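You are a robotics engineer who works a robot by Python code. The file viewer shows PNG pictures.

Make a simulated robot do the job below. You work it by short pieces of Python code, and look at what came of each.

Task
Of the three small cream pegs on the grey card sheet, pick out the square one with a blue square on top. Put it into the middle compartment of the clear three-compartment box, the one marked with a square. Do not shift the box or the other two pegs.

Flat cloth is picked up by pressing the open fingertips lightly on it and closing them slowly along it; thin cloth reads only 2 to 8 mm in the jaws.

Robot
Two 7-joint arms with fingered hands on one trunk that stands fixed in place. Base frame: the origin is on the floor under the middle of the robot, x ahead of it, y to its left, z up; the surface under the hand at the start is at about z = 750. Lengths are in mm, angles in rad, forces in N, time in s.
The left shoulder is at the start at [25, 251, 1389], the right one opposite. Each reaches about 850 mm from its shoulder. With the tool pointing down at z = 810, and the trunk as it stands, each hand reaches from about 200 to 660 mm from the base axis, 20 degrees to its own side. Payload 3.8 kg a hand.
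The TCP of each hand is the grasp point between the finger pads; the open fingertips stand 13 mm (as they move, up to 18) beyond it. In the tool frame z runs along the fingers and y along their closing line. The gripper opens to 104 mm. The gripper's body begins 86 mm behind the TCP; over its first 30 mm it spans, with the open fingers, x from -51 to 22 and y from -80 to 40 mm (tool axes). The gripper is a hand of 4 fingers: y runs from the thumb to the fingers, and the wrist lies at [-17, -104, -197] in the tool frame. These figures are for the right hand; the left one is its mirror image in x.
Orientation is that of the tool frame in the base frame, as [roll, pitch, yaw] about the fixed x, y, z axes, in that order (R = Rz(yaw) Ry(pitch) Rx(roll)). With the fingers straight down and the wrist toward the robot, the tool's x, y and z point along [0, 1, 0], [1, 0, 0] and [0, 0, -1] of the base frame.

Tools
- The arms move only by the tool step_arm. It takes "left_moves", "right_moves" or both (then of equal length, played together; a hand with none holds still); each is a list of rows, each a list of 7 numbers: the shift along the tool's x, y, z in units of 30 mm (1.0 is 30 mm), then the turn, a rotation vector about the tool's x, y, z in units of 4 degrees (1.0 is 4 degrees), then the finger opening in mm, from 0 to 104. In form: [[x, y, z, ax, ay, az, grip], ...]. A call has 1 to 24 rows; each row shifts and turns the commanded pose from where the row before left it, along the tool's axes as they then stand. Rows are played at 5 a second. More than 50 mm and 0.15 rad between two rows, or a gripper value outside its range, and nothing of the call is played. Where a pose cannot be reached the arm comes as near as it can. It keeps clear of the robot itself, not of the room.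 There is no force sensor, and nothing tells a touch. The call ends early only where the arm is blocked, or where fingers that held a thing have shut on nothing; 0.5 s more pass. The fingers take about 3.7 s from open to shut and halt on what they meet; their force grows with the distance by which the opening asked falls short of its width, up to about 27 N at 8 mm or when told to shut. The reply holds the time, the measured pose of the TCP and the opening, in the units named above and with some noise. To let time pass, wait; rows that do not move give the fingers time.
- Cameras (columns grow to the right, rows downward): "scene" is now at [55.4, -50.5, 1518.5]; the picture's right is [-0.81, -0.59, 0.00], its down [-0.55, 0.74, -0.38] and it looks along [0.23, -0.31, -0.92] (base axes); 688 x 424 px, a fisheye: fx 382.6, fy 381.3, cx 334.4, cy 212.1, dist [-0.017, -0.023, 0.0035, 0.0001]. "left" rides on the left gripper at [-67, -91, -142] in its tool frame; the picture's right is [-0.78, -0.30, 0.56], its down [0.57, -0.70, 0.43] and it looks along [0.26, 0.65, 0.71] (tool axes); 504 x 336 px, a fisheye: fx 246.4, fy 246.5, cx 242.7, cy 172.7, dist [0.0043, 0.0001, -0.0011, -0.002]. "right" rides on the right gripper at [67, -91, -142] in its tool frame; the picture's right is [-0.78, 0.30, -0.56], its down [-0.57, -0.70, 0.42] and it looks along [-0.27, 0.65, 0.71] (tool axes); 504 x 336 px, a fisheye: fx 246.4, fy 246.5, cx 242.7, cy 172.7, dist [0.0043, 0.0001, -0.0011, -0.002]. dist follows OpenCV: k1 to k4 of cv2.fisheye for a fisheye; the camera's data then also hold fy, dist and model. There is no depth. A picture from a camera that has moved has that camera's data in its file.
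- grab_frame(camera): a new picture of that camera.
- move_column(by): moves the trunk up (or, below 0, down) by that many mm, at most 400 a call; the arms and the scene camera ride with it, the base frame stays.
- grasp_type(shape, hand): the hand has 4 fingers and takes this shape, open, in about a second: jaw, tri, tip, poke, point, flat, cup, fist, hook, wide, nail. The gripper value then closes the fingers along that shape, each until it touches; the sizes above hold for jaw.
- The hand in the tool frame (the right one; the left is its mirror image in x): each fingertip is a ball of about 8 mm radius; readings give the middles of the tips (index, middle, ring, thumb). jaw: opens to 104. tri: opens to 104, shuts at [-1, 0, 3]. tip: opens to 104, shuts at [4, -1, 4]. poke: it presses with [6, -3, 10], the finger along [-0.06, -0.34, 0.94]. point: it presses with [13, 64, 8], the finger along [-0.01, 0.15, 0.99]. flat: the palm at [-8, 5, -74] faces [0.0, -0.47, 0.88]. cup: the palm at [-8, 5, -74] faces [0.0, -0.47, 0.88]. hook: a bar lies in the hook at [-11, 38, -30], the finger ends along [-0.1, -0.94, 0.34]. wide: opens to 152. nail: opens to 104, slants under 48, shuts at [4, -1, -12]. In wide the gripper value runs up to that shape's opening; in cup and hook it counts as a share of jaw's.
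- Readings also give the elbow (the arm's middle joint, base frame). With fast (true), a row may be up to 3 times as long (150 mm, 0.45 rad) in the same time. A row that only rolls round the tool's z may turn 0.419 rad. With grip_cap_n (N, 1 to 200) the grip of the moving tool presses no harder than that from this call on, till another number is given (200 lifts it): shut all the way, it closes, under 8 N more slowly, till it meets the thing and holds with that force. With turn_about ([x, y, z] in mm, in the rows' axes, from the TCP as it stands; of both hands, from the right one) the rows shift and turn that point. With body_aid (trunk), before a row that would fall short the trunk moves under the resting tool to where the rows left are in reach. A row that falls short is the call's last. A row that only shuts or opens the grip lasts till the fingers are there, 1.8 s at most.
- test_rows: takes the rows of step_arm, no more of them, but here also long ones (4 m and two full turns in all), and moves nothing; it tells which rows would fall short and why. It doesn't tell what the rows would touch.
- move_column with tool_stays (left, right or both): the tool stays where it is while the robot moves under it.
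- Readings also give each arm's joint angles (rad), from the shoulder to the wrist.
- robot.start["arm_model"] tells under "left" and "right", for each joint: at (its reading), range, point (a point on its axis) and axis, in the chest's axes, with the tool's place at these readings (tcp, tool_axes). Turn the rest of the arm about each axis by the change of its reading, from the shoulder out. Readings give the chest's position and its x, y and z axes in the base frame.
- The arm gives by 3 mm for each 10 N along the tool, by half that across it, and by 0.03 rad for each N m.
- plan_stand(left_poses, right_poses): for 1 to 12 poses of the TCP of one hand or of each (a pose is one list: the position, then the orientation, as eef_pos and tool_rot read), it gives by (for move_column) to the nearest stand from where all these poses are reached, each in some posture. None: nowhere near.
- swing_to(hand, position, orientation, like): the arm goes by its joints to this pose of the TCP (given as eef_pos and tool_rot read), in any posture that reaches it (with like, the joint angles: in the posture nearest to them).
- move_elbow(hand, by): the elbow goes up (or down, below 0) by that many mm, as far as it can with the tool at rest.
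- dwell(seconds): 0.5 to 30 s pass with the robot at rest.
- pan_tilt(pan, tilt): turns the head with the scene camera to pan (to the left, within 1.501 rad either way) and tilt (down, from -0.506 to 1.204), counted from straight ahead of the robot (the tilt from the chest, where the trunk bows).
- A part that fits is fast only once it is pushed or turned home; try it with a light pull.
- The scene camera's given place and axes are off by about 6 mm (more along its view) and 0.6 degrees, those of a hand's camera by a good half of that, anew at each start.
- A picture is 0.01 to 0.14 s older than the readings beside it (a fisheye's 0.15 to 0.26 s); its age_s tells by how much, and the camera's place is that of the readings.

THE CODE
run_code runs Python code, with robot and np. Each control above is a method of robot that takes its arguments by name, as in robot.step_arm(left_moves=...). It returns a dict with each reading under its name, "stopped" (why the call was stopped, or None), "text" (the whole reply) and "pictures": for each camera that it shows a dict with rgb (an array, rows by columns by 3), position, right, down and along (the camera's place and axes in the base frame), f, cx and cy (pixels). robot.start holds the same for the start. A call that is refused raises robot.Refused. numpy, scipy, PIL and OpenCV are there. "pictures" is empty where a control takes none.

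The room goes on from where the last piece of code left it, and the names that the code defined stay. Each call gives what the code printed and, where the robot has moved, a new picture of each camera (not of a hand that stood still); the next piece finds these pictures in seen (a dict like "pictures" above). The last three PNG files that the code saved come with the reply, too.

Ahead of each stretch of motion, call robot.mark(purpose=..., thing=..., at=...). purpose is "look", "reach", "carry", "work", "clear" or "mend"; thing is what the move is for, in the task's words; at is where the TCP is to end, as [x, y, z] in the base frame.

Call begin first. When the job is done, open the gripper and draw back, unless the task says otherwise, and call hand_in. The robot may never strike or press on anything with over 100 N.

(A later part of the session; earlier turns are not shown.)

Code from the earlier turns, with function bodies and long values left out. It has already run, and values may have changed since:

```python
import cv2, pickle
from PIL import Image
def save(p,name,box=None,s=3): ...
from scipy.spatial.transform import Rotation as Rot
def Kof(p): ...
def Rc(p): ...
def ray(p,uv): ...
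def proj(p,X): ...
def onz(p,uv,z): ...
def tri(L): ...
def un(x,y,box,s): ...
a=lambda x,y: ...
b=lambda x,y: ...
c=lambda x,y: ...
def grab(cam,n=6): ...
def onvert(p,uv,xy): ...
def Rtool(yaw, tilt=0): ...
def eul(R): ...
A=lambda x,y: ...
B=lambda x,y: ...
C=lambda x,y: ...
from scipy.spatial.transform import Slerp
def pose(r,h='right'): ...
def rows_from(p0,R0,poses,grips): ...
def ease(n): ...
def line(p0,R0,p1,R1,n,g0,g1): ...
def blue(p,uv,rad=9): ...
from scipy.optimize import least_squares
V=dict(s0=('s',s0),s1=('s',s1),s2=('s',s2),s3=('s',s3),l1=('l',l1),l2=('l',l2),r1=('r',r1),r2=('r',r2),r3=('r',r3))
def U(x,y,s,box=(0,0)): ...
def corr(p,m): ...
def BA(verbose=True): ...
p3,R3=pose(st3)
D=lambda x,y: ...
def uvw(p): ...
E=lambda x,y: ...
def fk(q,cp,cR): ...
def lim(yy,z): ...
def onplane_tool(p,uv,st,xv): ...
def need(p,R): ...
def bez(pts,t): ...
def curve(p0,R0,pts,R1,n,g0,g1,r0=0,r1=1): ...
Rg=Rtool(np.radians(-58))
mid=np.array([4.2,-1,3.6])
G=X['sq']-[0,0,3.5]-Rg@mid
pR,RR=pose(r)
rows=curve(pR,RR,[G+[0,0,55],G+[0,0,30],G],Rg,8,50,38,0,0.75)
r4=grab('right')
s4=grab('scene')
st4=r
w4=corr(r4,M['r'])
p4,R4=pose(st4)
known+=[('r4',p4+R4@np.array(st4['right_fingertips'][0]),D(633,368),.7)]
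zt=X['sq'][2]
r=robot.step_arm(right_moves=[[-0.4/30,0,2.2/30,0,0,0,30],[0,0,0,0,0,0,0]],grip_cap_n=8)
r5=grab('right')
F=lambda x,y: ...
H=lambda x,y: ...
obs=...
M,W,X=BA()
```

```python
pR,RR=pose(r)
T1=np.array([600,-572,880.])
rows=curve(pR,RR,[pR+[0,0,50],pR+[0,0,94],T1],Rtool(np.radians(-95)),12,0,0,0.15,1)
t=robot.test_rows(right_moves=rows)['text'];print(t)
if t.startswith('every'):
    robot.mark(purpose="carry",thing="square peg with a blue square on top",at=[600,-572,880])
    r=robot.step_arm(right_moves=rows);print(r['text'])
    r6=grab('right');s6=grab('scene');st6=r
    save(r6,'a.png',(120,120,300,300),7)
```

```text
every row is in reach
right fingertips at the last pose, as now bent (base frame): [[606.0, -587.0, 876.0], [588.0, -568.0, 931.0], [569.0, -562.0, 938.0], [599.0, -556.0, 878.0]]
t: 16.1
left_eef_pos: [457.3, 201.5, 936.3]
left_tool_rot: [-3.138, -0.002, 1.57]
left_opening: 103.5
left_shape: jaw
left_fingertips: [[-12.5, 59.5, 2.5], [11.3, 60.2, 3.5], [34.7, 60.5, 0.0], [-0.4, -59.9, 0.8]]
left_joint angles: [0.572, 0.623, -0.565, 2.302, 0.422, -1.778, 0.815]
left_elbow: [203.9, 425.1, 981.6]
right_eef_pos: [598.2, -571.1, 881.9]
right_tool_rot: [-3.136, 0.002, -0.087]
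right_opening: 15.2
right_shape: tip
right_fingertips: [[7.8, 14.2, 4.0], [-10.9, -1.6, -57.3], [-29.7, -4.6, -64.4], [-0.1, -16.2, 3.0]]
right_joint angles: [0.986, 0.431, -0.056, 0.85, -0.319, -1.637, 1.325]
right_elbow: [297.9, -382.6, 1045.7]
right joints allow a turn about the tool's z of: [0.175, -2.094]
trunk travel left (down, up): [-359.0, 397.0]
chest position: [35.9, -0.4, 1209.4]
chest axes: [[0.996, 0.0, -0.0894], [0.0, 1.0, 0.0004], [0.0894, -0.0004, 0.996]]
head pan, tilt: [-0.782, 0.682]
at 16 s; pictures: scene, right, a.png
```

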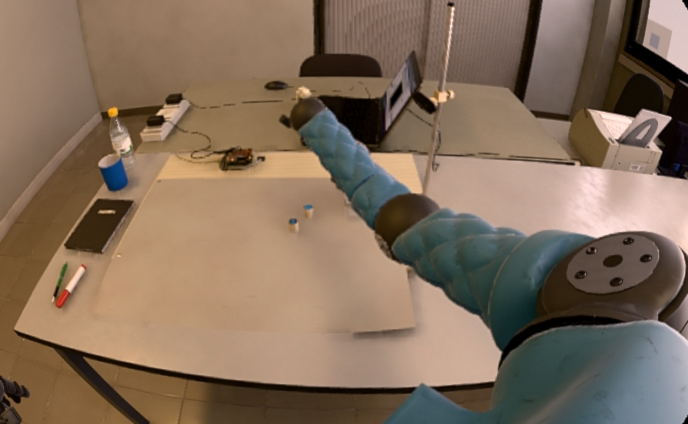

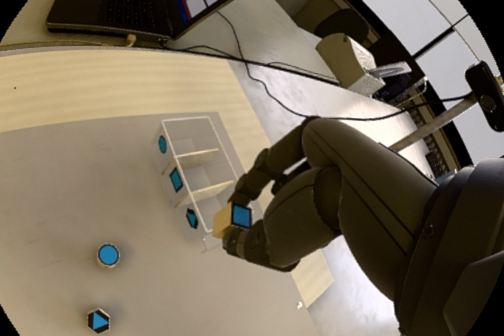

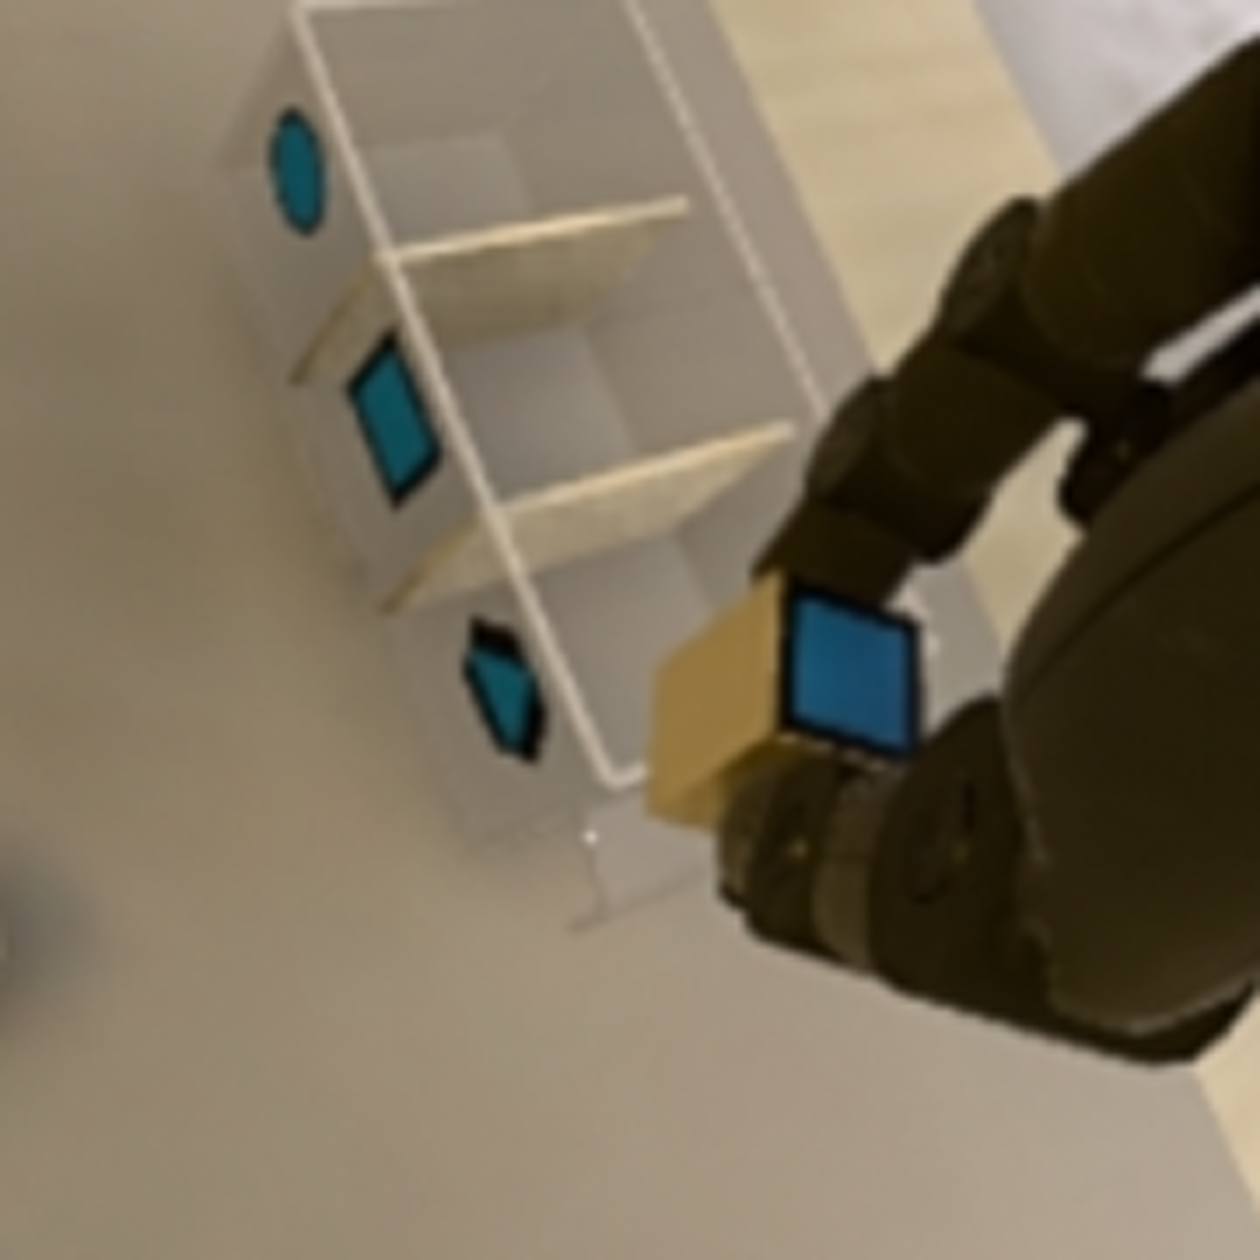

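```python
V['r6']=('r',r6);V['s6']=('s',s6)
J=lambda x,y:un(x,y,(120,120),7)
w6=corr(r6,M['r'])
for k in ('hex','rnd'):
    pr=proj(w6,X[k])[0];uv=blue(r6,blue(r6,pr,13),13);print(k,pr,uv);obs.append((k,'r6',uv,0.4 if k!='hex' else .6))
    obs.append((k,'s6',blue(s6,proj(corr(s6,M['s']),X[k])[0],6),.6))
obs=[o for o in obs if o[0] not in ('d1L','d2L','d2R')]
obs+=[('bNL','r6',J(617,782),.4),('bFL','r6',J(299,8),.4),('bFR','r6',(208.5,117.3),.7),('pinA','r6',(298.5,304.5),1),
('d2R','r6',J(688,204),.5),('d2R','r2',E(682,474),.5),('d2R','s4',H(625,292),1),
('d1R','r6',J(794,429),.5),('d1R','r2',E(603,680),.6),('d1R','s4',H(650,452),1),
('mk','r6',J(395,420),.4),('mk','r4',F(343,490),.4),('mk','r2',E(318,405),.5),
('mo','r6',J(299,172),.4),('mo','r4',F(316,287),.4),('mo','r2',E(400,210),.5),
('d2b','r6',J(295,382),.5),('d2b','r4',F(170,545),.7),
('wc1','r6',(478,72),5),('wc2','r6',(497,122),5)]
M,W,X=BA()
for k in ('bNL','bNR','bFL','bFR','d1R','d2R','mk','mo','d2b'): print(k,uvw(X[k]))
zr=np.mean([X[k][2] for k in ('bNL','bFL','bFR')]);zd=(X['d1R'][2]+X['d2R'][2])/2
print('left rim',[uvw(onz(W['r6'],J(*u),zr)) for u in [(390,262),(492,515)]],'right rim',[uvw(onz(W['r6'],J(*u),zr)) for u in [(632,3),(722,200),(818,408)]])
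print('div',[uvw(onz(W['r6'],J(*u),zd)) for u in [(400,254),(545,228),(688,204),(515,504),(650,466),(794,429)]])
print('floor',[uvw(onz(W['r6'],J(*u),765)) for u in [(295,382),(385,612),(580,330),(675,535)]])
# peg in hand
p6,R6=pose(st6)
cor=np.array([[8.6,8.6,0],[-8.6,8.6,0],[-8.6,-8.6,0],[8.6,-8.6,0],[9,9,26],[9,-9,26]])
px=np.array([J(*u) for u in [(785,578),(921,622),(917,760),(780,728),(655,672),(644,812)]])
so=least_squares(lambda x:np.r_[(proj(W['r6'],p6+(R6@(Rot.from_rotvec(x[3:]).apply(cor)+x[:3]).T).T)-px).ravel(),(x[:3]-[3.7,-1,-2])/3],[3.5,-1,-2,0,0,-.2])
print('peg top',so.x[:3],np.degrees(so.x[3:]),so.fun,'bottom',so.x[:3]+Rot.from_rotvec(so.x[3:]).apply([0,0,26]))
for nm,uv,xs in [('idx DIP mid',J(895,470),(9,10)),('idx DIP disc',J(848,432),(18,19)),('thumb IP disc',J(792,855),(8,10)),('thumb MCP disc',J(945,845),(12,14))]:
    print(nm,[onplane_tool(W['r6'],uv,st6,x) for x in xs])
```

```text
hex [ 98.41 321.03] (np.float64(98.24716813032964), np.float64(320.98269059437445))
rnd [108.02 254.8 ] (np.float64(108.12937126954483), np.float64(254.4493756637006))
s [-1.04  1.91 -3.73] [-0.63  0.08 -0.16]
l [ 0.79  0.59 -2.84] [-0.08  0.34  0.  ]
r [-0.62 -1.56 -1.13] [ 0.17 -0.14 -0.03]
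bFL [ 692.3  -669.05  815.87] [0.83 1.75 1.7 ]
bFR [ 648.39 -713.1   817.64] [0.97 2.51 2.03]
bNL [ 599.56 -580.4   817.13] [0.65 1.07 1.55]
bNR [ 556.38 -626.83  815.98] [1.16 2.37 2.96]
cap [1320.91 -262.95  955.18] [14.84  3.08  6.07]
d1R [ 587.94 -654.75  809.77] [0.97 1.92 2.36]
d2R [ 619.4  -685.38  809.23] [0.89 2.39 2.58]
d2b [ 660.7  -640.01  767.01] [0.82 1.71 2.06]
hex [ 658.04 -463.32  789.9 ] [0.64 0.93 1.24]
mk [ 646.72 -622.16  802.28] [0.65 1.26 1.42]
mo [ 678.48 -652.63  801.64] [0.75 1.49 1.55]
mouse [ 1497.87 -1049.11   743.9 ] [58.23 42.22 29.62]
pbase [ 467.97 -706.06  775.95] [2.92 7.14 6.38]
pinA [ 414.62 -558.23  765.13] [1.18 1.45 1.99]
pinB [1114.09 -305.69  760.62] [8.14 2.34 6.1 ]
pinC [893.48 -84.24 760.65] [6.38 1.76 5.58]
ptop [ 464.16 -702.43 1287.46] [4.98 8.35 3.11]
rnd [ 673.07 -523.1   789.93] [0.6  0.96 1.21]
sq [ 574.72 -462.43  788.82] [0.46 0.97 1.38]
wc1 [ 509.58 -687.2  1084.88] [3.12 4.27 3.25]
wc2 [ 459.2  -666.85 1078.4 ] [3.14 4.36 3.45]
[('pinC', 'l2', array([0.1, 1.5])), ('bFL', 'r2', array([ 3. , -4.1])), ('bFL', 'l1', array([-0.1, -2.1]))] 21.159268521424003
bNL [834.36  13.55 817.13]
bNR [836.66 -49.81 815.98]
bFL [962.63  16.44 815.87]
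bFR [962.72 -45.76 817.64]
d1R [878.71 -47.24 809.77]
d2R [922.61 -46.66 809.23]
mk [897.24  17.37 802.28]
mo [941.24  18.28 801.64]
d2b [919.74  14.63 767.01]
left rim [array([916.33,  16.58, 816.88]), array([875.51,  15.61, 816.88])] right rim [array([959.08, -46.4 , 816.88]), array([918.57, -47.13, 816.88]), array([879.33, -47.89, 816.88])]
div [array([920.77,  10.35, 809.5 ]), array([921.49, -16.57, 809.5 ]), array([922.16, -46.08, 809.5 ]), array([878.2 ,   7.16, 809.5 ]), array([878.78, -17.9 , 809.5 ]), array([878.87, -47.61, 809.5 ])]
floor [array([920.52,  13.76, 765.  ]), array([877.45,  12.58, 765.  ]), array([920.  , -46.01, 765.  ]), array([876.68, -48.13, 765.  ])]
peg top [ 5.48  1.66 -2.76] [  6.5    0.69 -17.13] [-0.29 -0.25 -0.71  0.18  0.48  1.    0.05 -0.41  0.05 -0.42  0.44  0.17  0.59  0.89 -0.25] bottom [ 5.35 -1.28 23.07]
idx DIP mid [array([ 9.  , 27.49, -2.51]), array([10.  , 25.49, -4.88])]
idx DIP disc [array([18.  , 23.21, -8.13]), array([ 19.  ,  20.93, -10.8 ])]
thumb IP disc [array([  8.  , -23.87, -10.33]), array([ 10.  , -26.09, -14.71])]
thumb MCP disc [array([ 12.  , -33.67, -43.61]), array([ 14.  , -35.7 , -47.12])]
at 16 s; pictures: none, as the robot has not moved
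```

```python
from scipy.optimize import minimize
def from_uv(u,v,z): return np.array([(u+v)/2**.5,(v-u)/2**.5,z])
BOX=dict(c=from_uv(900,-15.7,0),yaw=np.radians(-45+1.2),hu=20.3,hv=30.8,zr=817,zd=809.5)
def sd_box(Pn):
    Q=(Pn-BOX['c'])@Rot.from_euler('z',BOX['yaw']).as_matrix();Q=np.c_[np.abs(Q[:,:2]),Q[:,2]]
    def sd(a,lo,hi,z,top):
        da=np.maximum(lo-a,a-hi);dz=z-top
        return np.hypot(np.maximum(da,0),np.maximum(dz,0))+np.minimum(np.maximum(da,dz),0)
    return np.minimum(sd(Q[:,0],BOX['hu'],BOX['hu']+2.4,Q[:,2],BOX['zd']),sd(Q[:,1],BOX['hv'],BOX['hv']+2,Q[:,2],BOX['zr']))
def caps(op):
    L=[([7.8,14.2+op,4],[9.5,24+op*.85,-7.5],7.6,8.4),([9.5,24+op*.85,-7.5],[11,33+op*.5,-30],8.8,9.5),
       ([-.1,-16.2-op,3],[0,-25-op*.8,-13],8.3,9.3),([0,-25-op*.8,-13],[0,-35-op*.4,-45],10,12)]
    Pn=[];rr_=[]
    for a_,b_,r0,r1_ in L:
        for t in np.linspace(0,1,9): Pn.append(np.array(a_)*(1-t)+np.array(b_)*t);rr_.append(r0*(1-t)+r1_*t)
    return np.array(Pn),np.array(rr_)
CP=[caps(0),caps(3.2)]
def Rrel(yaw,roll=-5): return Rtool(np.radians(yaw))@Rot.from_euler('x',np.radians(roll)).as_matrix()
def clear(p,R): return min((sd_box(p+Pn@R.T)-rr_).min() for Pn,rr_ in CP)
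def best(yaw,z):
    R=Rrel(yaw);x0=(BOX['c']-R@mid)[:2]
    so=minimize(lambda x:-clear(np.r_[x0+x,z],R)+0.02*np.dot(x,x),[0,0],method='Nelder-Mead',options=dict(initial_simplex=[[0,0],[1,0],[0,1]]))
    p=np.r_[x0+so.x,z];return p,clear(p,R)
for yaw in (-60,-95,-105,-110,-115,-120,-125,-130):
    print(yaw,[(z,round(best(yaw,z)[1],1)) for z in (812,814,816,818,820,822,824)])
print(best(-118,816))
def ik(p,R,cp,cR,q,ez=None):
    def f(q_):
        a_,b_,c_=fk(q_,cp,cR)
        return np.r_[a_-p,300*Rot.from_matrix(b_@R.T).as_rotvec(),0.5*(q_-q),[] if ez is None else [0.05*(c_[3,2]-ez)]]
    so=least_squares(f,q);return so.x,np.abs(so.fun[:6]).max(),fk(so.x,cp,cR)[2][3]
qn=np.array(r['right_joint angles'])
for by,cx in ((-200,105),(-240,135),(-280,165)):
    cR=Rot.from_euler('y',(cx-4)/343).as_matrix();cp=[cx,0,1209+by]
    for ez in (None,900,980):
        print(by,ez,'here',ik(p6,R6,cp,cR,qn,ez),'\n       box',ik(best(-118,816)[0],Rrel(-118),cp,cR,qn,ez))
```

```text
-60 [(812, np.float64(-7.0)), (814, np.float64(-5.6)), (816, np.float64(-3.6)), (818, np.float64(-1.8)), (820, np.float64(0.2)), (822, np.float64(2.2)), (824, np.float64(4.2))]
-95 [(812, np.float64(-3.3)), (814, np.float64(-2.3)), (816, np.float64(-1.4)), (818, np.float64(-0.2)), (820, np.float64(1.3)), (822, np.float64(3.0)), (824, np.float64(4.8))]
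-105 [(812, np.float64(-1.0)), (814, np.float64(-0.2)), (816, np.float64(0.6)), (818, np.float64(1.6)), (820, np.float64(2.8)), (822, np.float64(4.2)), (824, np.float64(5.8))]
-110 [(812, np.float64(-0.1)), (814, np.float64(1.1)), (816, np.float64(1.8)), (818, np.float64(2.6)), (820, np.float64(3.7)), (822, np.float64(5.1)), (824, np.float64(6.5))]
-115 [(812, np.float64(-1.1)), (814, np.float64(0.3)), (816, np.float64(1.7)), (818, np.float64(2.8)), (820, np.float64(3.9)), (822, np.float64(5.0)), (824, np.float64(6.1))]
-120 [(812, np.float64(-1.9)), (814, np.float64(-0.4)), (816, np.float64(0.9)), (818, np.float64(2.0)), (820, np.float64(3.2)), (822, np.float64(4.3)), (824, np.float64(5.4))]
-125 [(812, np.float64(-2.5)), (814, np.float64(-1.0)), (816, np.float64(0.2)), (818, np.float64(1.4)), (820, np.float64(2.5)), (822, np.float64(3.7)), (824, np.float64(4.8))]
-130 [(812, np.float64(-2.9)), (814, np.float64(-1.5)), (816, np.float64(-0.3)), (818, np.float64(0.9)), (820, np.float64(2.1)), (822, np.float64(3.2)), (824, np.float64(4.4))]
(array([ 620.53, -646.9 ,  816.  ]), np.float64(1.1712839778811102))
-200 None here (array([ 1.3 ,  0.59, -0.05,  1.34, -0.3 , -2.16,  1.01]), np.float64(0.000899024743262089), array([ 365.14, -426.58,  886.82])) 
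       box (array([ 1.54,  0.54, -0.11,  0.59, -0.48, -1.85,  1.44]), np.float64(0.0018290906959919084), array([ 395.33, -410.92,  944.26]))
-200 900 here (array([ 1.32,  0.69, -0.21,  1.34, -0.09, -2.18,  1.15]), np.float64(0.0016496433037218594), array([ 352.19, -450.19,  899.39])) 
       box (array([ 1.54,  0.47,  0.13,  0.6 , -0.74, -1.8 ,  1.37]), np.float64(0.2217007769556858), array([ 402.26, -397.25,  941.  ]))
-200 980 here (array([ 1.63,  1.01, -0.96,  1.34,  0.65, -2.07,  1.61]), np.float64(0.00204977131772921), array([ 312.47, -509.  ,  977.9 ])) 
       box (array([ 1.69,  0.73, -1.  ,  0.59,  0.39, -1.86,  1.69]), np.float64(0.008297737572775077), array([ 377.58, -445.08,  976.03]))
-240 None here (array([ 1.42,  0.65, -0.06,  1.45, -0.28, -2.28,  0.94]), np.float64(0.0010040682299177206), array([ 389.34, -441.93,  859.3 ])) 
       box (array([ 1.54,  0.59, -0.08,  0.89, -0.48, -2.02,  1.3 ]), np.float64(0.0004463306477191509), array([ 409.03, -427.53,  883.12]))
-240 900 here (array([ 1.51,  0.9 , -0.44,  1.45,  0.26, -2.28,  1.31]), np.float64(0.0019140961617267749), array([ 353.55, -493.2 ,  898.77])) 
       box (array([ 1.58,  0.72, -0.4 ,  0.89, -0.12, -2.07,  1.46]), np.float64(0.00313599244782381), array([ 393.22, -453.94,  898.52]))
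-240 980 here (array([ 1.97,  1.12, -1.23,  1.45,  0.85, -2.1 ,  1.68]), np.float64(0.002699659135600996), array([ 316.14, -527.14,  977.08])) 
       box (array([ 2.  ,  0.93, -1.51,  0.89,  0.83, -1.93,  1.85]), np.float64(0.003994568782331953), array([ 367.66, -489.35,  976.13]))
-280 None here (array([ 1.57,  0.71, -0.08,  1.52, -0.27, -2.39,  0.87]), np.float64(0.001071716648311849), array([ 413.92, -457.09,  837.97])) 
       box (array([ 1.61,  0.65, -0.07,  1.06, -0.49, -2.15,  1.19]), np.float64(0.0005408749216258002), array([ 427.14, -442.66,  841.17]))
-280 900 here (array([ 1.77,  1.04, -0.65,  1.52,  0.5 , -2.34,  1.41]), np.float64(0.002124296490137567), array([ 358.23, -518.54,  898.16])) 
       box (array([ 1.82,  0.96, -0.85,  1.06,  0.36, -2.17,  1.63]), np.float64(0.0027478655432560117), array([ 384.38, -499.34,  897.59]))
-280 980 here (array([ 2.41,  1.19, -1.58,  1.52,  1.02, -2.11,  1.71]), np.float64(0.003988319848531319), array([ 318.84, -536.67,  975.93])) 
       box (array([ 2.36,  1.02, -1.86,  1.06,  1.04, -1.96,  1.91]), np.float64(0.003997709408622541), array([ 365.49, -509.25,  975.8 ]))
at 16 s; pictures: none, as the robot has not moved
```

```python
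robot.mark(purpose="carry",thing="square peg with a blue square on top",at=[621,-648,848])
r=robot.move_column(by=-125,tool_stays='right');print(r['text'])
pR,RR=pose(r)
qn=np.array(r['right_joint angles']);cp=r['chest position'];cR=np.array(r['chest axes']).T
off=fk(qn,cp,cR)[0]-pR
for yaw in (-95,-100,-105,-110):
    p_,c_=best(yaw,820)
    print(yaw,p_,c_,ik(p_+off,Rrel(yaw),cp,cR,qn))
    print(robot.test_rows(right_moves=curve(pR,RR,[p_+[0,0,60],p_],Rrel(yaw),8,0,0))['text'][:200])
```

```text
t: 18.7
left_eef_pos: [456.4, 200.6, 812.5]
left_tool_rot: [-3.138, -0.002, 1.57]
left_opening: 103.5
left_shape: jaw
left_fingertips: [[-12.5, 59.5, 2.5], [11.3, 60.2, 3.5], [34.7, 60.5, 0.0], [-0.4, -59.9, 0.8]]
left_joint angles: [0.518, 0.518, -0.435, 2.436, 0.316, -1.894, 0.705]
left_elbow: [206.9, 399.4, 816.7]
right_eef_pos: [597.4, -573.2, 881.9]
right_tool_rot: [-3.136, 0.001, -0.087]
right_opening: 14.0
right_shape: tip
right_fingertips: [[7.8, 14.2, 4.0], [-10.9, -1.6, -57.3], [-29.8, -4.8, -66.1], [1.0, -16.1, 3.0]]
right_joint angles: [1.108, 0.536, -0.052, 1.234, -0.278, -1.998, 1.143]
right_elbow: [328.4, -414.9, 935.7]
trunk travel left (down, up): [-234.0, 522.0]
chest position: [75.2, -1.3, 1084.0]
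chest axes: [[0.9816, 0.0001, -0.1909], [0.0, 1.0, 0.0006], [0.1909, -0.0006, 0.9816]]
head pan, tilt: [-0.782, 0.682]
-95 [ 622.63 -649.32  820.  ] 1.2857668223853764 (array([ 1.19,  0.56, -0.1 ,  0.79, -0.32, -1.61,  1.22]), np.float64(0.0016388326295100342), array([ 339.73, -418.79,  958.65]))
every row is in reach
right fingertips at the last pose, as now bent (base frame): [[630.0, -663.0, 817.0], [613.0, -639.0, 878.0], [594.0, -635.0, 884.0], [626.0, -632.0, 816.0]]
-100 [ 622.43 -648.78  820.  ] 1.946522524308996 (array([ 1.26,  0.54, -0.12,  0.69, -0.36, -1.62,  1.3 ]), np.float64(0.002461504194684494), array([ 350.09, -412.83,  972.69]))
every row is in reach
right fingertips at the last pose, as now bent (base frame): [[629.0, -663.0, 817.0], [613.0, -638.0, 878.0], [595.0, -632.0, 884.0], [627.0, -632.0, 816.0]]
-105 [ 622.32 -648.27  820.  ] 2.7693791687839404 (array([ 1.34,  0.52, -0.14,  0.54, -0.39, -1.61,  1.39]), np.float64(0.0043615227602913365), array([ 361.61, -406.16,  992.63]))
every row is in reach
right fingertips at the last pose, as now bent (base frame): [[627.0, -663.0, 817.0], [614.0, -637.0, 878.0], [596.0, -629.0, 884.0], [628.0, -632.0, 816.0]]
-110 [ 622.26 -647.8   820.  ] 3.739102759665869 (array([ 1.52,  0.48, -0.19,  0.21, -0.44, -1.51,  1.52]), np.float64(0.12415988491659391), array([ 379.5 , -393.94, 1041.25]))
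every row is in reach
right fingertips at the last pose, as now bent (base frame): [[626.0, -663.0, 817.0], [615.0, -636.0, 878.0], [598.0, -627.0, 884.0], [629.0, -632.0, 816.0]]
at 19 s; pictures: scene, left
```

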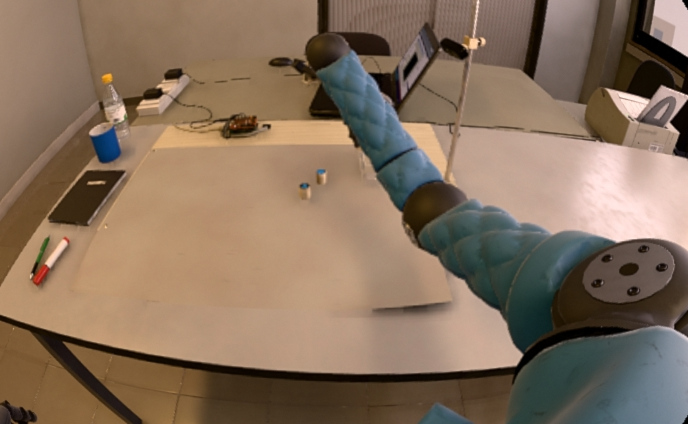

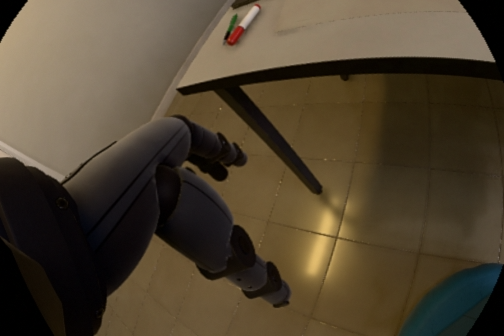

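```python
r7=grab('right');st7=r
b6=np.array(blue(r6,(241,215),16));b7=np.array(blue(r7,(241,215),16));print(b6,b7)
if np.linalg.norm(b6-b7)<3:
    Rr=Rrel(-104);pf,c_=best(-104,819);T2=np.r_[pf[:2],838]
    rows=curve(pR,RR,[pR+0.5*(T2-pR)*[1,1,0.3],T2+[0,0,28],T2],Rr,9,0,0,0,0.85)
    robot.mark(purpose="carry",thing="square peg with a blue square on top",at=[float(x) for x in T2])
    r=robot.step_arm(right_moves=rows);print(r['text'])
    r8=grab('right');st8=r
    save(r8,'a.png',(150,140,310,310),7)
else: save(r7,'a.png',(150,140,310,310),7)
```

```text
[240.87 215.69] [239.96 215.65]
t: 21.1
left_eef_pos: [456.4, 200.6, 812.0]
left_tool_rot: [-3.138, -0.002, 1.57]
left_opening: 103.5
left_shape: jaw
left_fingertips: [[-12.5, 59.5, 2.5], [11.3, 60.2, 3.5], [34.7, 60.5, 0.0], [-0.4, -59.9, 0.8]]
left_joint angles: [0.518, 0.518, -0.436, 2.436, 0.316, -1.892, 0.705]
left_elbow: [208.9, 401.7, 819.4]
right_eef_pos: [625.5, -648.8, 839.0]
right_tool_rot: [3.053, -0.006, -0.244]
right_opening: 14.5
right_shape: tip
right_fingertips: [[7.8, 14.2, 4.0], [-10.9, -1.6, -57.3], [-29.8, -4.8, -66.1], [0.2, -16.1, 2.7]]
right_joint angles: [1.337, 0.524, -0.122, 0.609, -0.401, -1.641, 1.344]
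right_elbow: [358.4, -411.0, 994.4]
right joints allow a turn about the tool's z of: [0.0, -2.094]
trunk travel left (down, up): [-234.0, 522.0]
chest position: [75.5, -1.4, 1083.9]
chest axes: [[0.9816, 0.0001, -0.1912], [0.0, 1.0, 0.0007], [0.1912, -0.0007, 0.9816]]
head pan, tilt: [-0.782, 0.682]
at 21 s; pictures: scene, right, a.png
```

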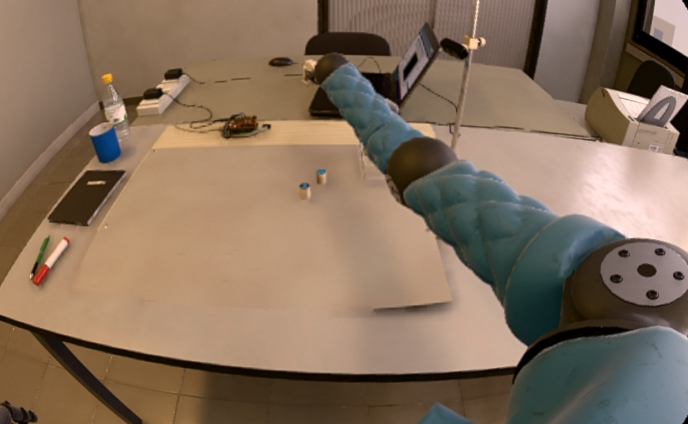

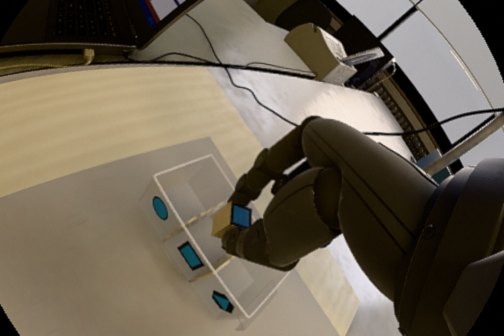

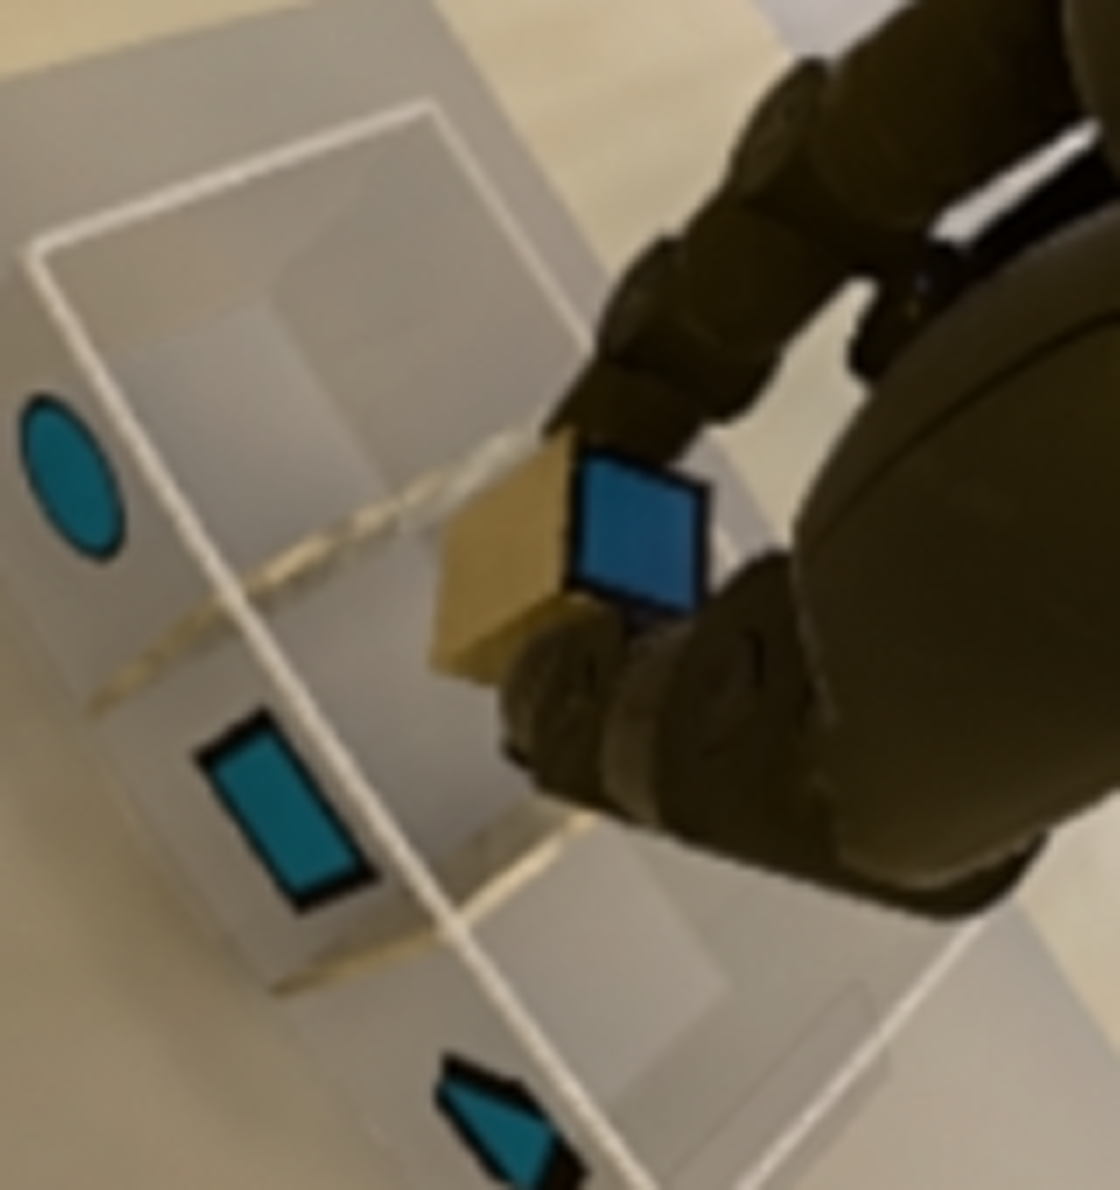

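```python
V['r8']=('r',r8)
Kk=lambda x,y:un(x,y,(150,140),7)
w8=corr(r8,M['r'])
new=[('bFL','r8',Kk(34,254),.4),('bFR','r8',Kk(428,104),.4),('mk','r8',Kk(284,810),.4),('mo','r8',Kk(72,477),.4),('d2b','r8',Kk(88,712),.6),('bNL','r8',(249.5,318),1)]
for k,v,uv,s in new: print(k,proj(w8,X[k])[0]-uv)
obs=[o for o in obs if o[:2]!=('bFL','r2')]+new
M,W,X=BA(False)
for k in ('bNL','bNR','bFL','bFR','d1R','d2R','mk','mo','d2b'): print(k,uvw(X[k]))
print('view offset',W['r8']['position']-corr(r8,M['r'])['position'])
zr=np.mean([X[k][2] for k in ('bNL','bFL','bFR')]);zd=(X['d1R'][2]+X['d2R'][2])/2
w8=corr(r8,M['r'])
print('left rim',[uvw(onz(w8,Kk(*u),zr)) for u in [(230,590),(452,925)]],'right rim',[uvw(onz(w8,Kk(*u),zr)) for u in [(428,104),(585,340),(735,555)]])
print('div',[uvw(onz(w8,Kk(*u),zd)) for u in [(280,572),(365,522),(480,903),(545,853)]])
p8,R8=pose(st8)
print('T2',T2,'read',p8,'from cam',r8['position']-R8@np.array([67,-91,-142]),'earlier',r6['position']-R6@np.array([67,-91,-142])-p6, r4['position']-R4@np.array([67,-91,-142])-p4)
print([uvw(p8+R8@np.array(t)) for t in ([7.8,14.2,4],[0.2,-16.1,2.8],[5.4,1.5,-2.8],[5.3,-1.3,23])])
for i in range(4): print(robot.grab_frame(camera='right')['pictures']['right']['position'])
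```

```text
bFL [-0.18  2.  ]
bFR [1.69 2.98]
mk [0.18 3.1 ]
mo [-0.14  2.44]
d2b [1.06 2.3 ]
bNL [0.15 1.62]
bNL [834.74  13.18 817.01]
bNR [836.86 -50.24 815.87]
bFL [963.44  15.91 815.77]
bFR [965.93 -47.79 815.47]
d1R [879.3  -47.92 809.53]
d2R [923.39 -47.4  808.94]
mk [898.42  16.34 801.48]
mo [942.3   17.48 801.16]
d2b [921.17  13.95 765.72]
view offset [-0.15  0.58 -0.19]
left rim [array([921.82,  15.12, 816.08]), array([880.04,  14.17, 816.08])] right rim [array([966.55, -47.6 , 816.08]), array([929.05, -48.68, 816.08]), array([895.42, -50.37, 816.08])]
div [array([921.82,   4.37, 809.24]), array([922.36,  -9.17, 809.24]), array([879.1 ,   5.57, 809.24]), array([879.19,  -5.42, 809.24])]
T2 [ 622.21 -648.25  838.  ] read [ 625.5 -648.8  839. ] from cam [ 623.73 -647.76  837.71] earlier [-0.57 -0.12 -0.87] [-0.92 -1.35 -1.02]
[array([915.24, -24.87, 836.32]), array([893.12,  -2.83, 834.79]), array([906.32, -14.77, 841.95]), array([906.11, -14.31, 816.01])]
[ 712.9 -563.6  971.5]
[ 712.9 -563.6  971.5]
[ 712.9 -563.6  971.5]
[ 712.9 -563.6  971.5]
at 21 s; pictures: none, as the robot has not moved
```

```python
ct=np.mean([Rk.T@(W[v]['position']-pk) for v,pk,Rk in (('r3',p3,R3),('r4',p4,R4))],0);print(ct)
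pt8=w8['position']-R8@ct;print('tool in view frame',pt8)
BOX.update(c=from_uv(900.8,-17.5,0),zr=816.3,zd=809.3,hv=31.1)
pf,c_=best(-104,819);print(pf,c_)
d=pf-pt8;print(d)
rows=curve(p8,R8,[p8+d*[1,1,.35],p8+d*[1,1,.7],p8+d],R8,5,0,0)
robot.mark(purpose="carry",thing="square peg with a blue square on top",at=[float(x) for x in pf])
r=robot.step_arm(right_moves=rows);print(r['text'])
r9=grab('right');st9=r
save(r9,'a.png',(150,120,330,310),6)
```

```text
[  66.6   -90.86 -142.48]
tool in view frame [ 625.72 -647.99  838.6 ]
[ 621.53 -650.11  819.  ] 2.065885100527142
[ -4.19  -2.12 -19.6 ]
t: 22.4
left_eef_pos: [457.3, 199.7, 811.7]
left_tool_rot: [-3.138, -0.002, 1.57]
left_opening: 103.5
left_shape: jaw
left_fingertips: [[-12.5, 59.5, 2.5], [11.3, 60.2, 3.5], [34.7, 60.5, 0.0], [-0.4, -59.9, 0.8]]
left_joint angles: [0.518, 0.518, -0.436, 2.436, 0.316, -1.892, 0.705]
left_elbow: [208.9, 401.7, 819.4]
right_eef_pos: [618.3, -650.3, 819.9]
right_tool_rot: [3.053, -0.006, -0.244]
right_opening: 14.5
right_shape: tip
right_fingertips: [[7.8, 14.2, 4.0], [-10.9, -1.6, -57.3], [-29.8, -4.8, -66.1], [0.2, -16.1, 2.7]]
right_joint angles: [1.288, 0.529, -0.11, 0.627, -0.391, -1.623, 1.358]
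right_elbow: [353.7, -411.0, 982.7]
right joints allow a turn about the tool's z of: [0.0, -2.094]
trunk travel left (down, up): [-234.0, 522.0]
chest position: [75.4, -1.5, 1083.9]
chest axes: [[0.9816, 0.0001, -0.1912], [0.0, 1.0, 0.0007], [0.1912, -0.0007, 0.9816]]
head pan, tilt: [-0.782, 0.682]
at 22 s; pictures: scene, right, a.png
```

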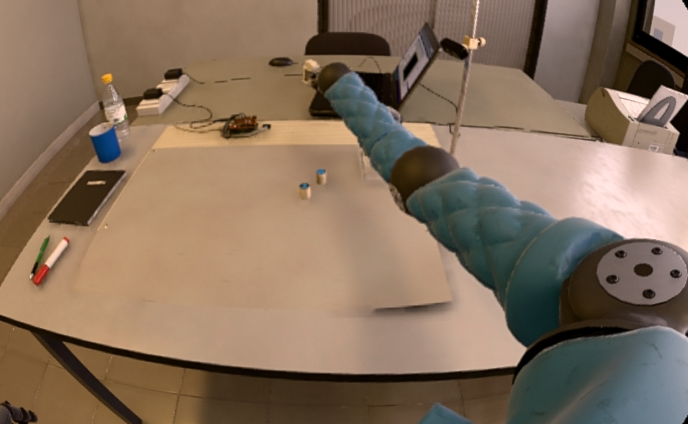

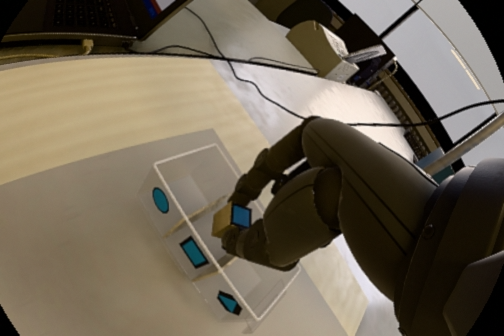

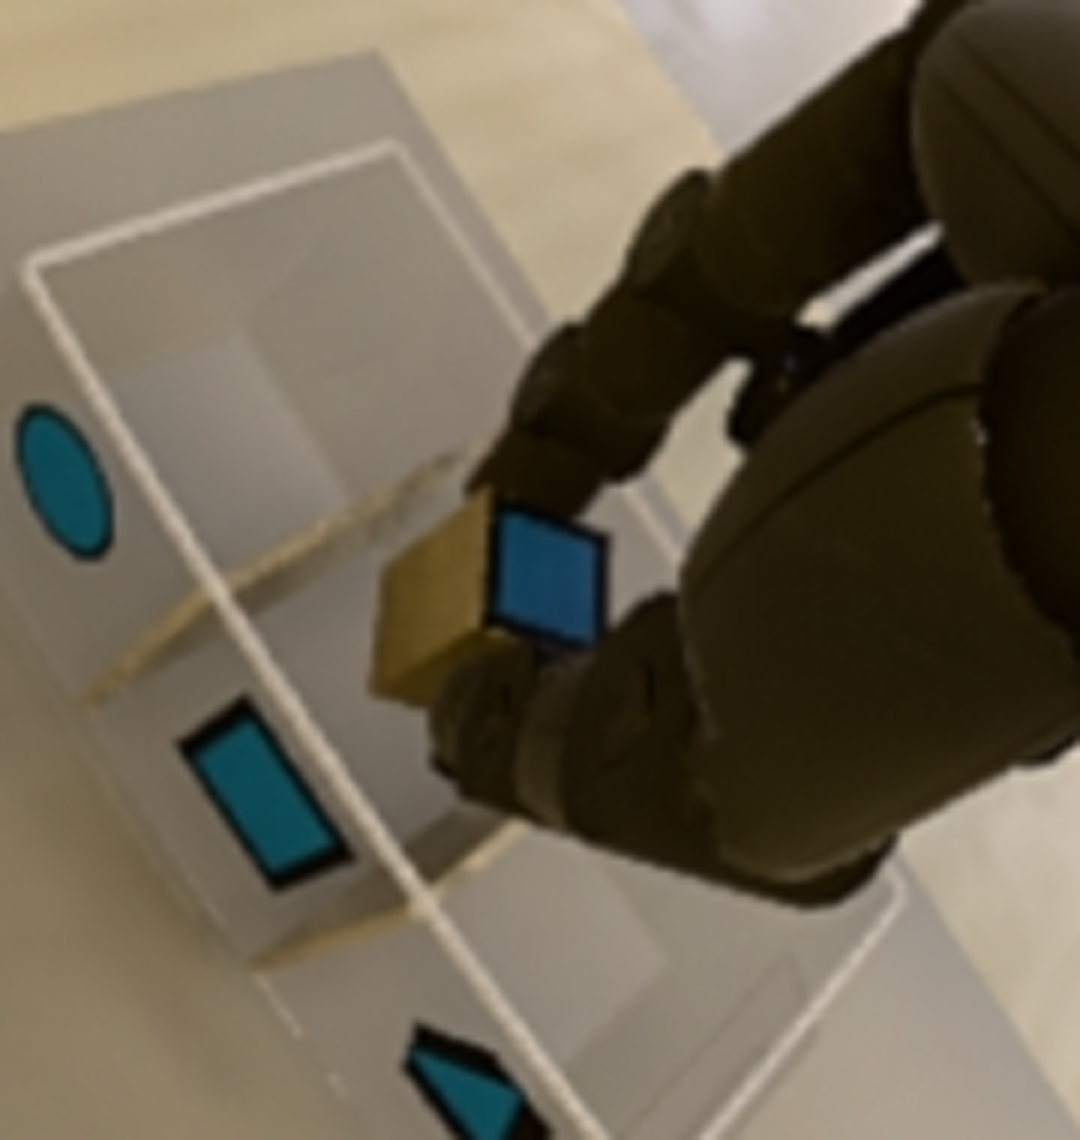

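```python
Lq=lambda x,y:un(x,y,(150,120),6)
f9=dict(bFL=Lq(29,271),bFR=Lq(393,145),bNR=Lq(903,893),mk=Lq(264,790),mo=Lq(64,482),d2b=Lq(80,705),bNL=(259,320))
f8={k:uv for k,v,uv,s in new}
def loc(p,f):
    w=corr(p,M['r'])
    def g(x):
        q=dict(w);q['position']=w['position']+x
        return np.concatenate([proj(q,X[k])[0]-uv for k,uv in f.items()])
    so=least_squares(g,[0,0,0]);return w['position']+so.x,so.fun
p9,R9=pose(st9)
BOX.update(c=from_uv(900.5,-16.6,0))
for p_,f_,R_ in ((r8,f8,R8),(r9,f9,R9)):
    c9,res=loc(p_,f_);pt9=c9-R_@ct;print(pt9,res)
print('best',best(-104,819),'clear now',[(sd_box(pt9+Pn@R9.T)-rr_).reshape(2,-1).min(1) for Pn,rr_ in CP])
print([uvw(pt9+R9@np.array(t)) for t in ([7.8,14.2,4],[0.2,-16.1,2.8],[5.4,1.5,-2.8],[5.3,-1.3,23])])
```

```text
[ 625.44 -647.36  838.23] [-0.13 -0.13  0.2   0.02 -0.16  0.24 -0.19  0.04  0.36  0.01 -0.01 -0.19]
[ 620.32 -649.82  820.88] [ 0.3  -0.54  0.51  0.1  -0.5   0.17 -0.31  0.67 -0.02 -0.34  0.15  0.07 -0.1  -0.05]
best (array([ 621.95, -649.27,  819.  ]), np.float64(2.065885100527142)) clear now [array([4.9, 3.9]), array([4.06, 2.47])]
[array([912.29, -29.26, 818.2 ]), array([890.18,  -7.22, 816.67]), array([903.38, -19.16, 823.84]), array([903.17, -18.69, 797.89])]
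at 22 s; pictures: none, as the robot has not moved
```

```python
robot.mark(purpose="carry",thing="square peg with a blue square on top",at=[621,-649,818])
dd=R9.T@np.array([0.8,0.6,-2.4])/30
r=robot.step_arm(right_moves=[[*map(float,dd),0,0,0,0],[0,0,0,0,0,0,22]]);print(r['text'])
r10=grab('right');st10=r
save(r10,'a.png',(150,120,330,310),6)
```

```text
t: 23.8
left_eef_pos: [457.3, 199.7, 811.7]
left_tool_rot: [-3.138, -0.002, 1.57]
left_opening: 103.5
left_shape: jaw
left_fingertips: [[-12.5, 59.5, 2.5], [11.3, 60.2, 3.5], [34.7, 60.5, 0.0], [-0.4, -59.9, 0.8]]
left_joint angles: [0.518, 0.518, -0.436, 2.436, 0.316, -1.892, 0.705]
left_elbow: [208.9, 401.7, 819.4]
right_eef_pos: [620.3, -648.4, 816.6]
right_tool_rot: [3.053, -0.006, -0.244]
right_opening: 22.0
right_shape: tip
right_fingertips: [[8.6, 16.3, 4.1], [-11.1, -2.9, -55.2], [-30.4, -5.9, -62.1], [0.1, -20.6, 2.3]]
right_joint angles: [1.293, 0.525, -0.112, 0.611, -0.393, -1.613, 1.367]
right_elbow: [354.3, -410.7, 981.9]
right joints allow a turn about the tool's z of: [0.0, -2.094]
trunk travel left (down, up): [-234.0, 522.0]
chest position: [75.5, -1.4, 1083.9]
chest axes: [[0.9816, 0.0001, -0.1912], [0.0, 1.0, 0.0007], [0.1912, -0.0007, 0.9816]]
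head pan, tilt: [-0.782, 0.682]
at 24 s; pictures: scene, right, a.png
```

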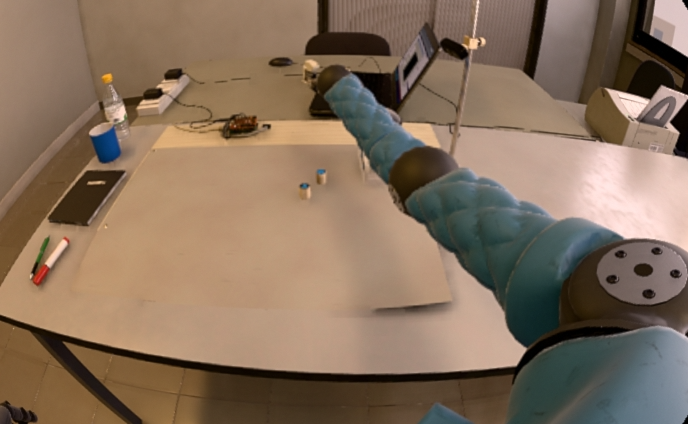

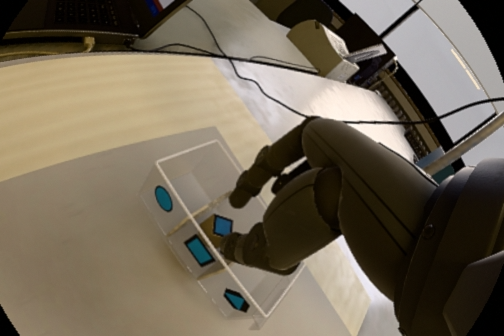

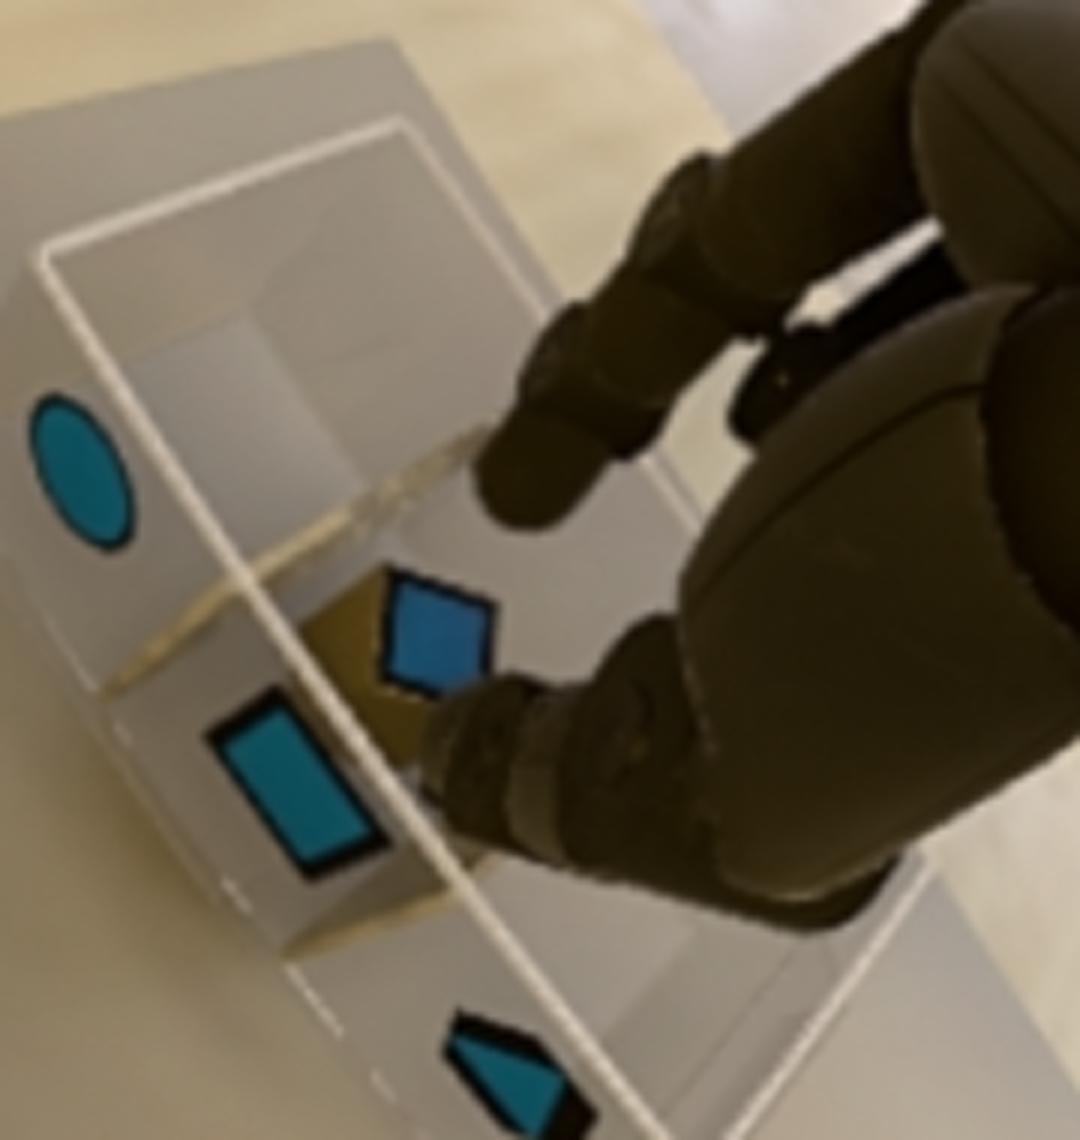

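```python
pR,RR=pose(r)
T3=np.array([605,-610,915.])
rows=curve(pR,RR,[pR+[0,0,45],pR+[0,0,80],T3],Rrel(-98,-17),10,22,60,0.3,1)
t=robot.test_rows(right_moves=rows)['text'];print(t)
if t.startswith('every'):
    robot.mark(purpose="clear",thing="square peg with a blue square on top",at=[605,-610,915])
    r=robot.step_arm(right_moves=rows);print(r['text'])
    r11=grab('right');s11=grab('scene')
    w=corr(r11,M['r']);im=cv2.resize(r11['rgb'][130:336,60:300],None,fx=6,fy=6,interpolation=cv2.INTER_CUBIC)
    for k in ('bNL','bNR','bFL','bFR','d1R','d2R','mk','mo','rnd','hex'):
        u=(proj(w,X[k])[0]-[60,130]+.5)*6-.5;cv2.circle(im,(int(u[0]),int(u[1])),5,(255,0,0),-1)
    Image.fromarray(im).save('a.png')
    ws=corr(s11,M['s'])
    for k in ('hex','rnd'): print(k,proj(ws,X[k])[0],blue(s11,proj(ws,X[k])[0],7))
```

```text
every row is in reach
right fingertips at the last pose, as now bent (base frame): [[610.0, -628.0, 916.0], [596.0, -589.0, 966.0], [578.0, -581.0, 972.0], [607.0, -591.0, 906.0]]
t: 26.3
left_eef_pos: [457.3, 199.8, 811.7]
left_tool_rot: [-3.138, -0.002, 1.57]
left_opening: 103.5
left_shape: jaw
left_fingertips: [[-12.5, 59.5, 2.5], [11.3, 60.2, 3.5], [34.7, 60.5, 0.0], [-0.4, -59.9, 0.8]]
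left_joint angles: [0.518, 0.518, -0.436, 2.435, 0.316, -1.892, 0.705]
left_elbow: [208.9, 401.7, 819.4]
right_eef_pos: [604.3, -609.8, 914.8]
right_tool_rot: [2.839, 0.002, -0.14]
right_opening: 58.8
right_shape: tip
right_fingertips: [[10.3, 35.9, 4.5], [-10.9, -4.0, -45.9], [-29.8, -7.4, -53.9], [-0.2, -38.9, 2.3]]
right_joint angles: [1.164, 0.557, -0.202, 1.15, -0.483, -1.911, 1.175]
right_elbow: [335.7, -414.7, 947.6]
right joints allow a turn about the tool's z of: [0.524, -2.618]
trunk travel left (down, up): [-234.0, 522.0]
chest position: [75.4, -1.3, 1083.9]
chest axes: [[0.9816, 0.0001, -0.1911], [0.0, 1.0, 0.0006], [0.1911, -0.0006, 0.9816]]
head pan, tilt: [-0.782, 0.682]
hex [304.07 185.49] (np.float64(304.20336787564764), np.float64(185.61010362694302))
rnd [320.43 171.17] (np.float64(320.41973490427097), np.float64(171.21354933726067))
at 26 s; pictures: scene, right, a.png
```

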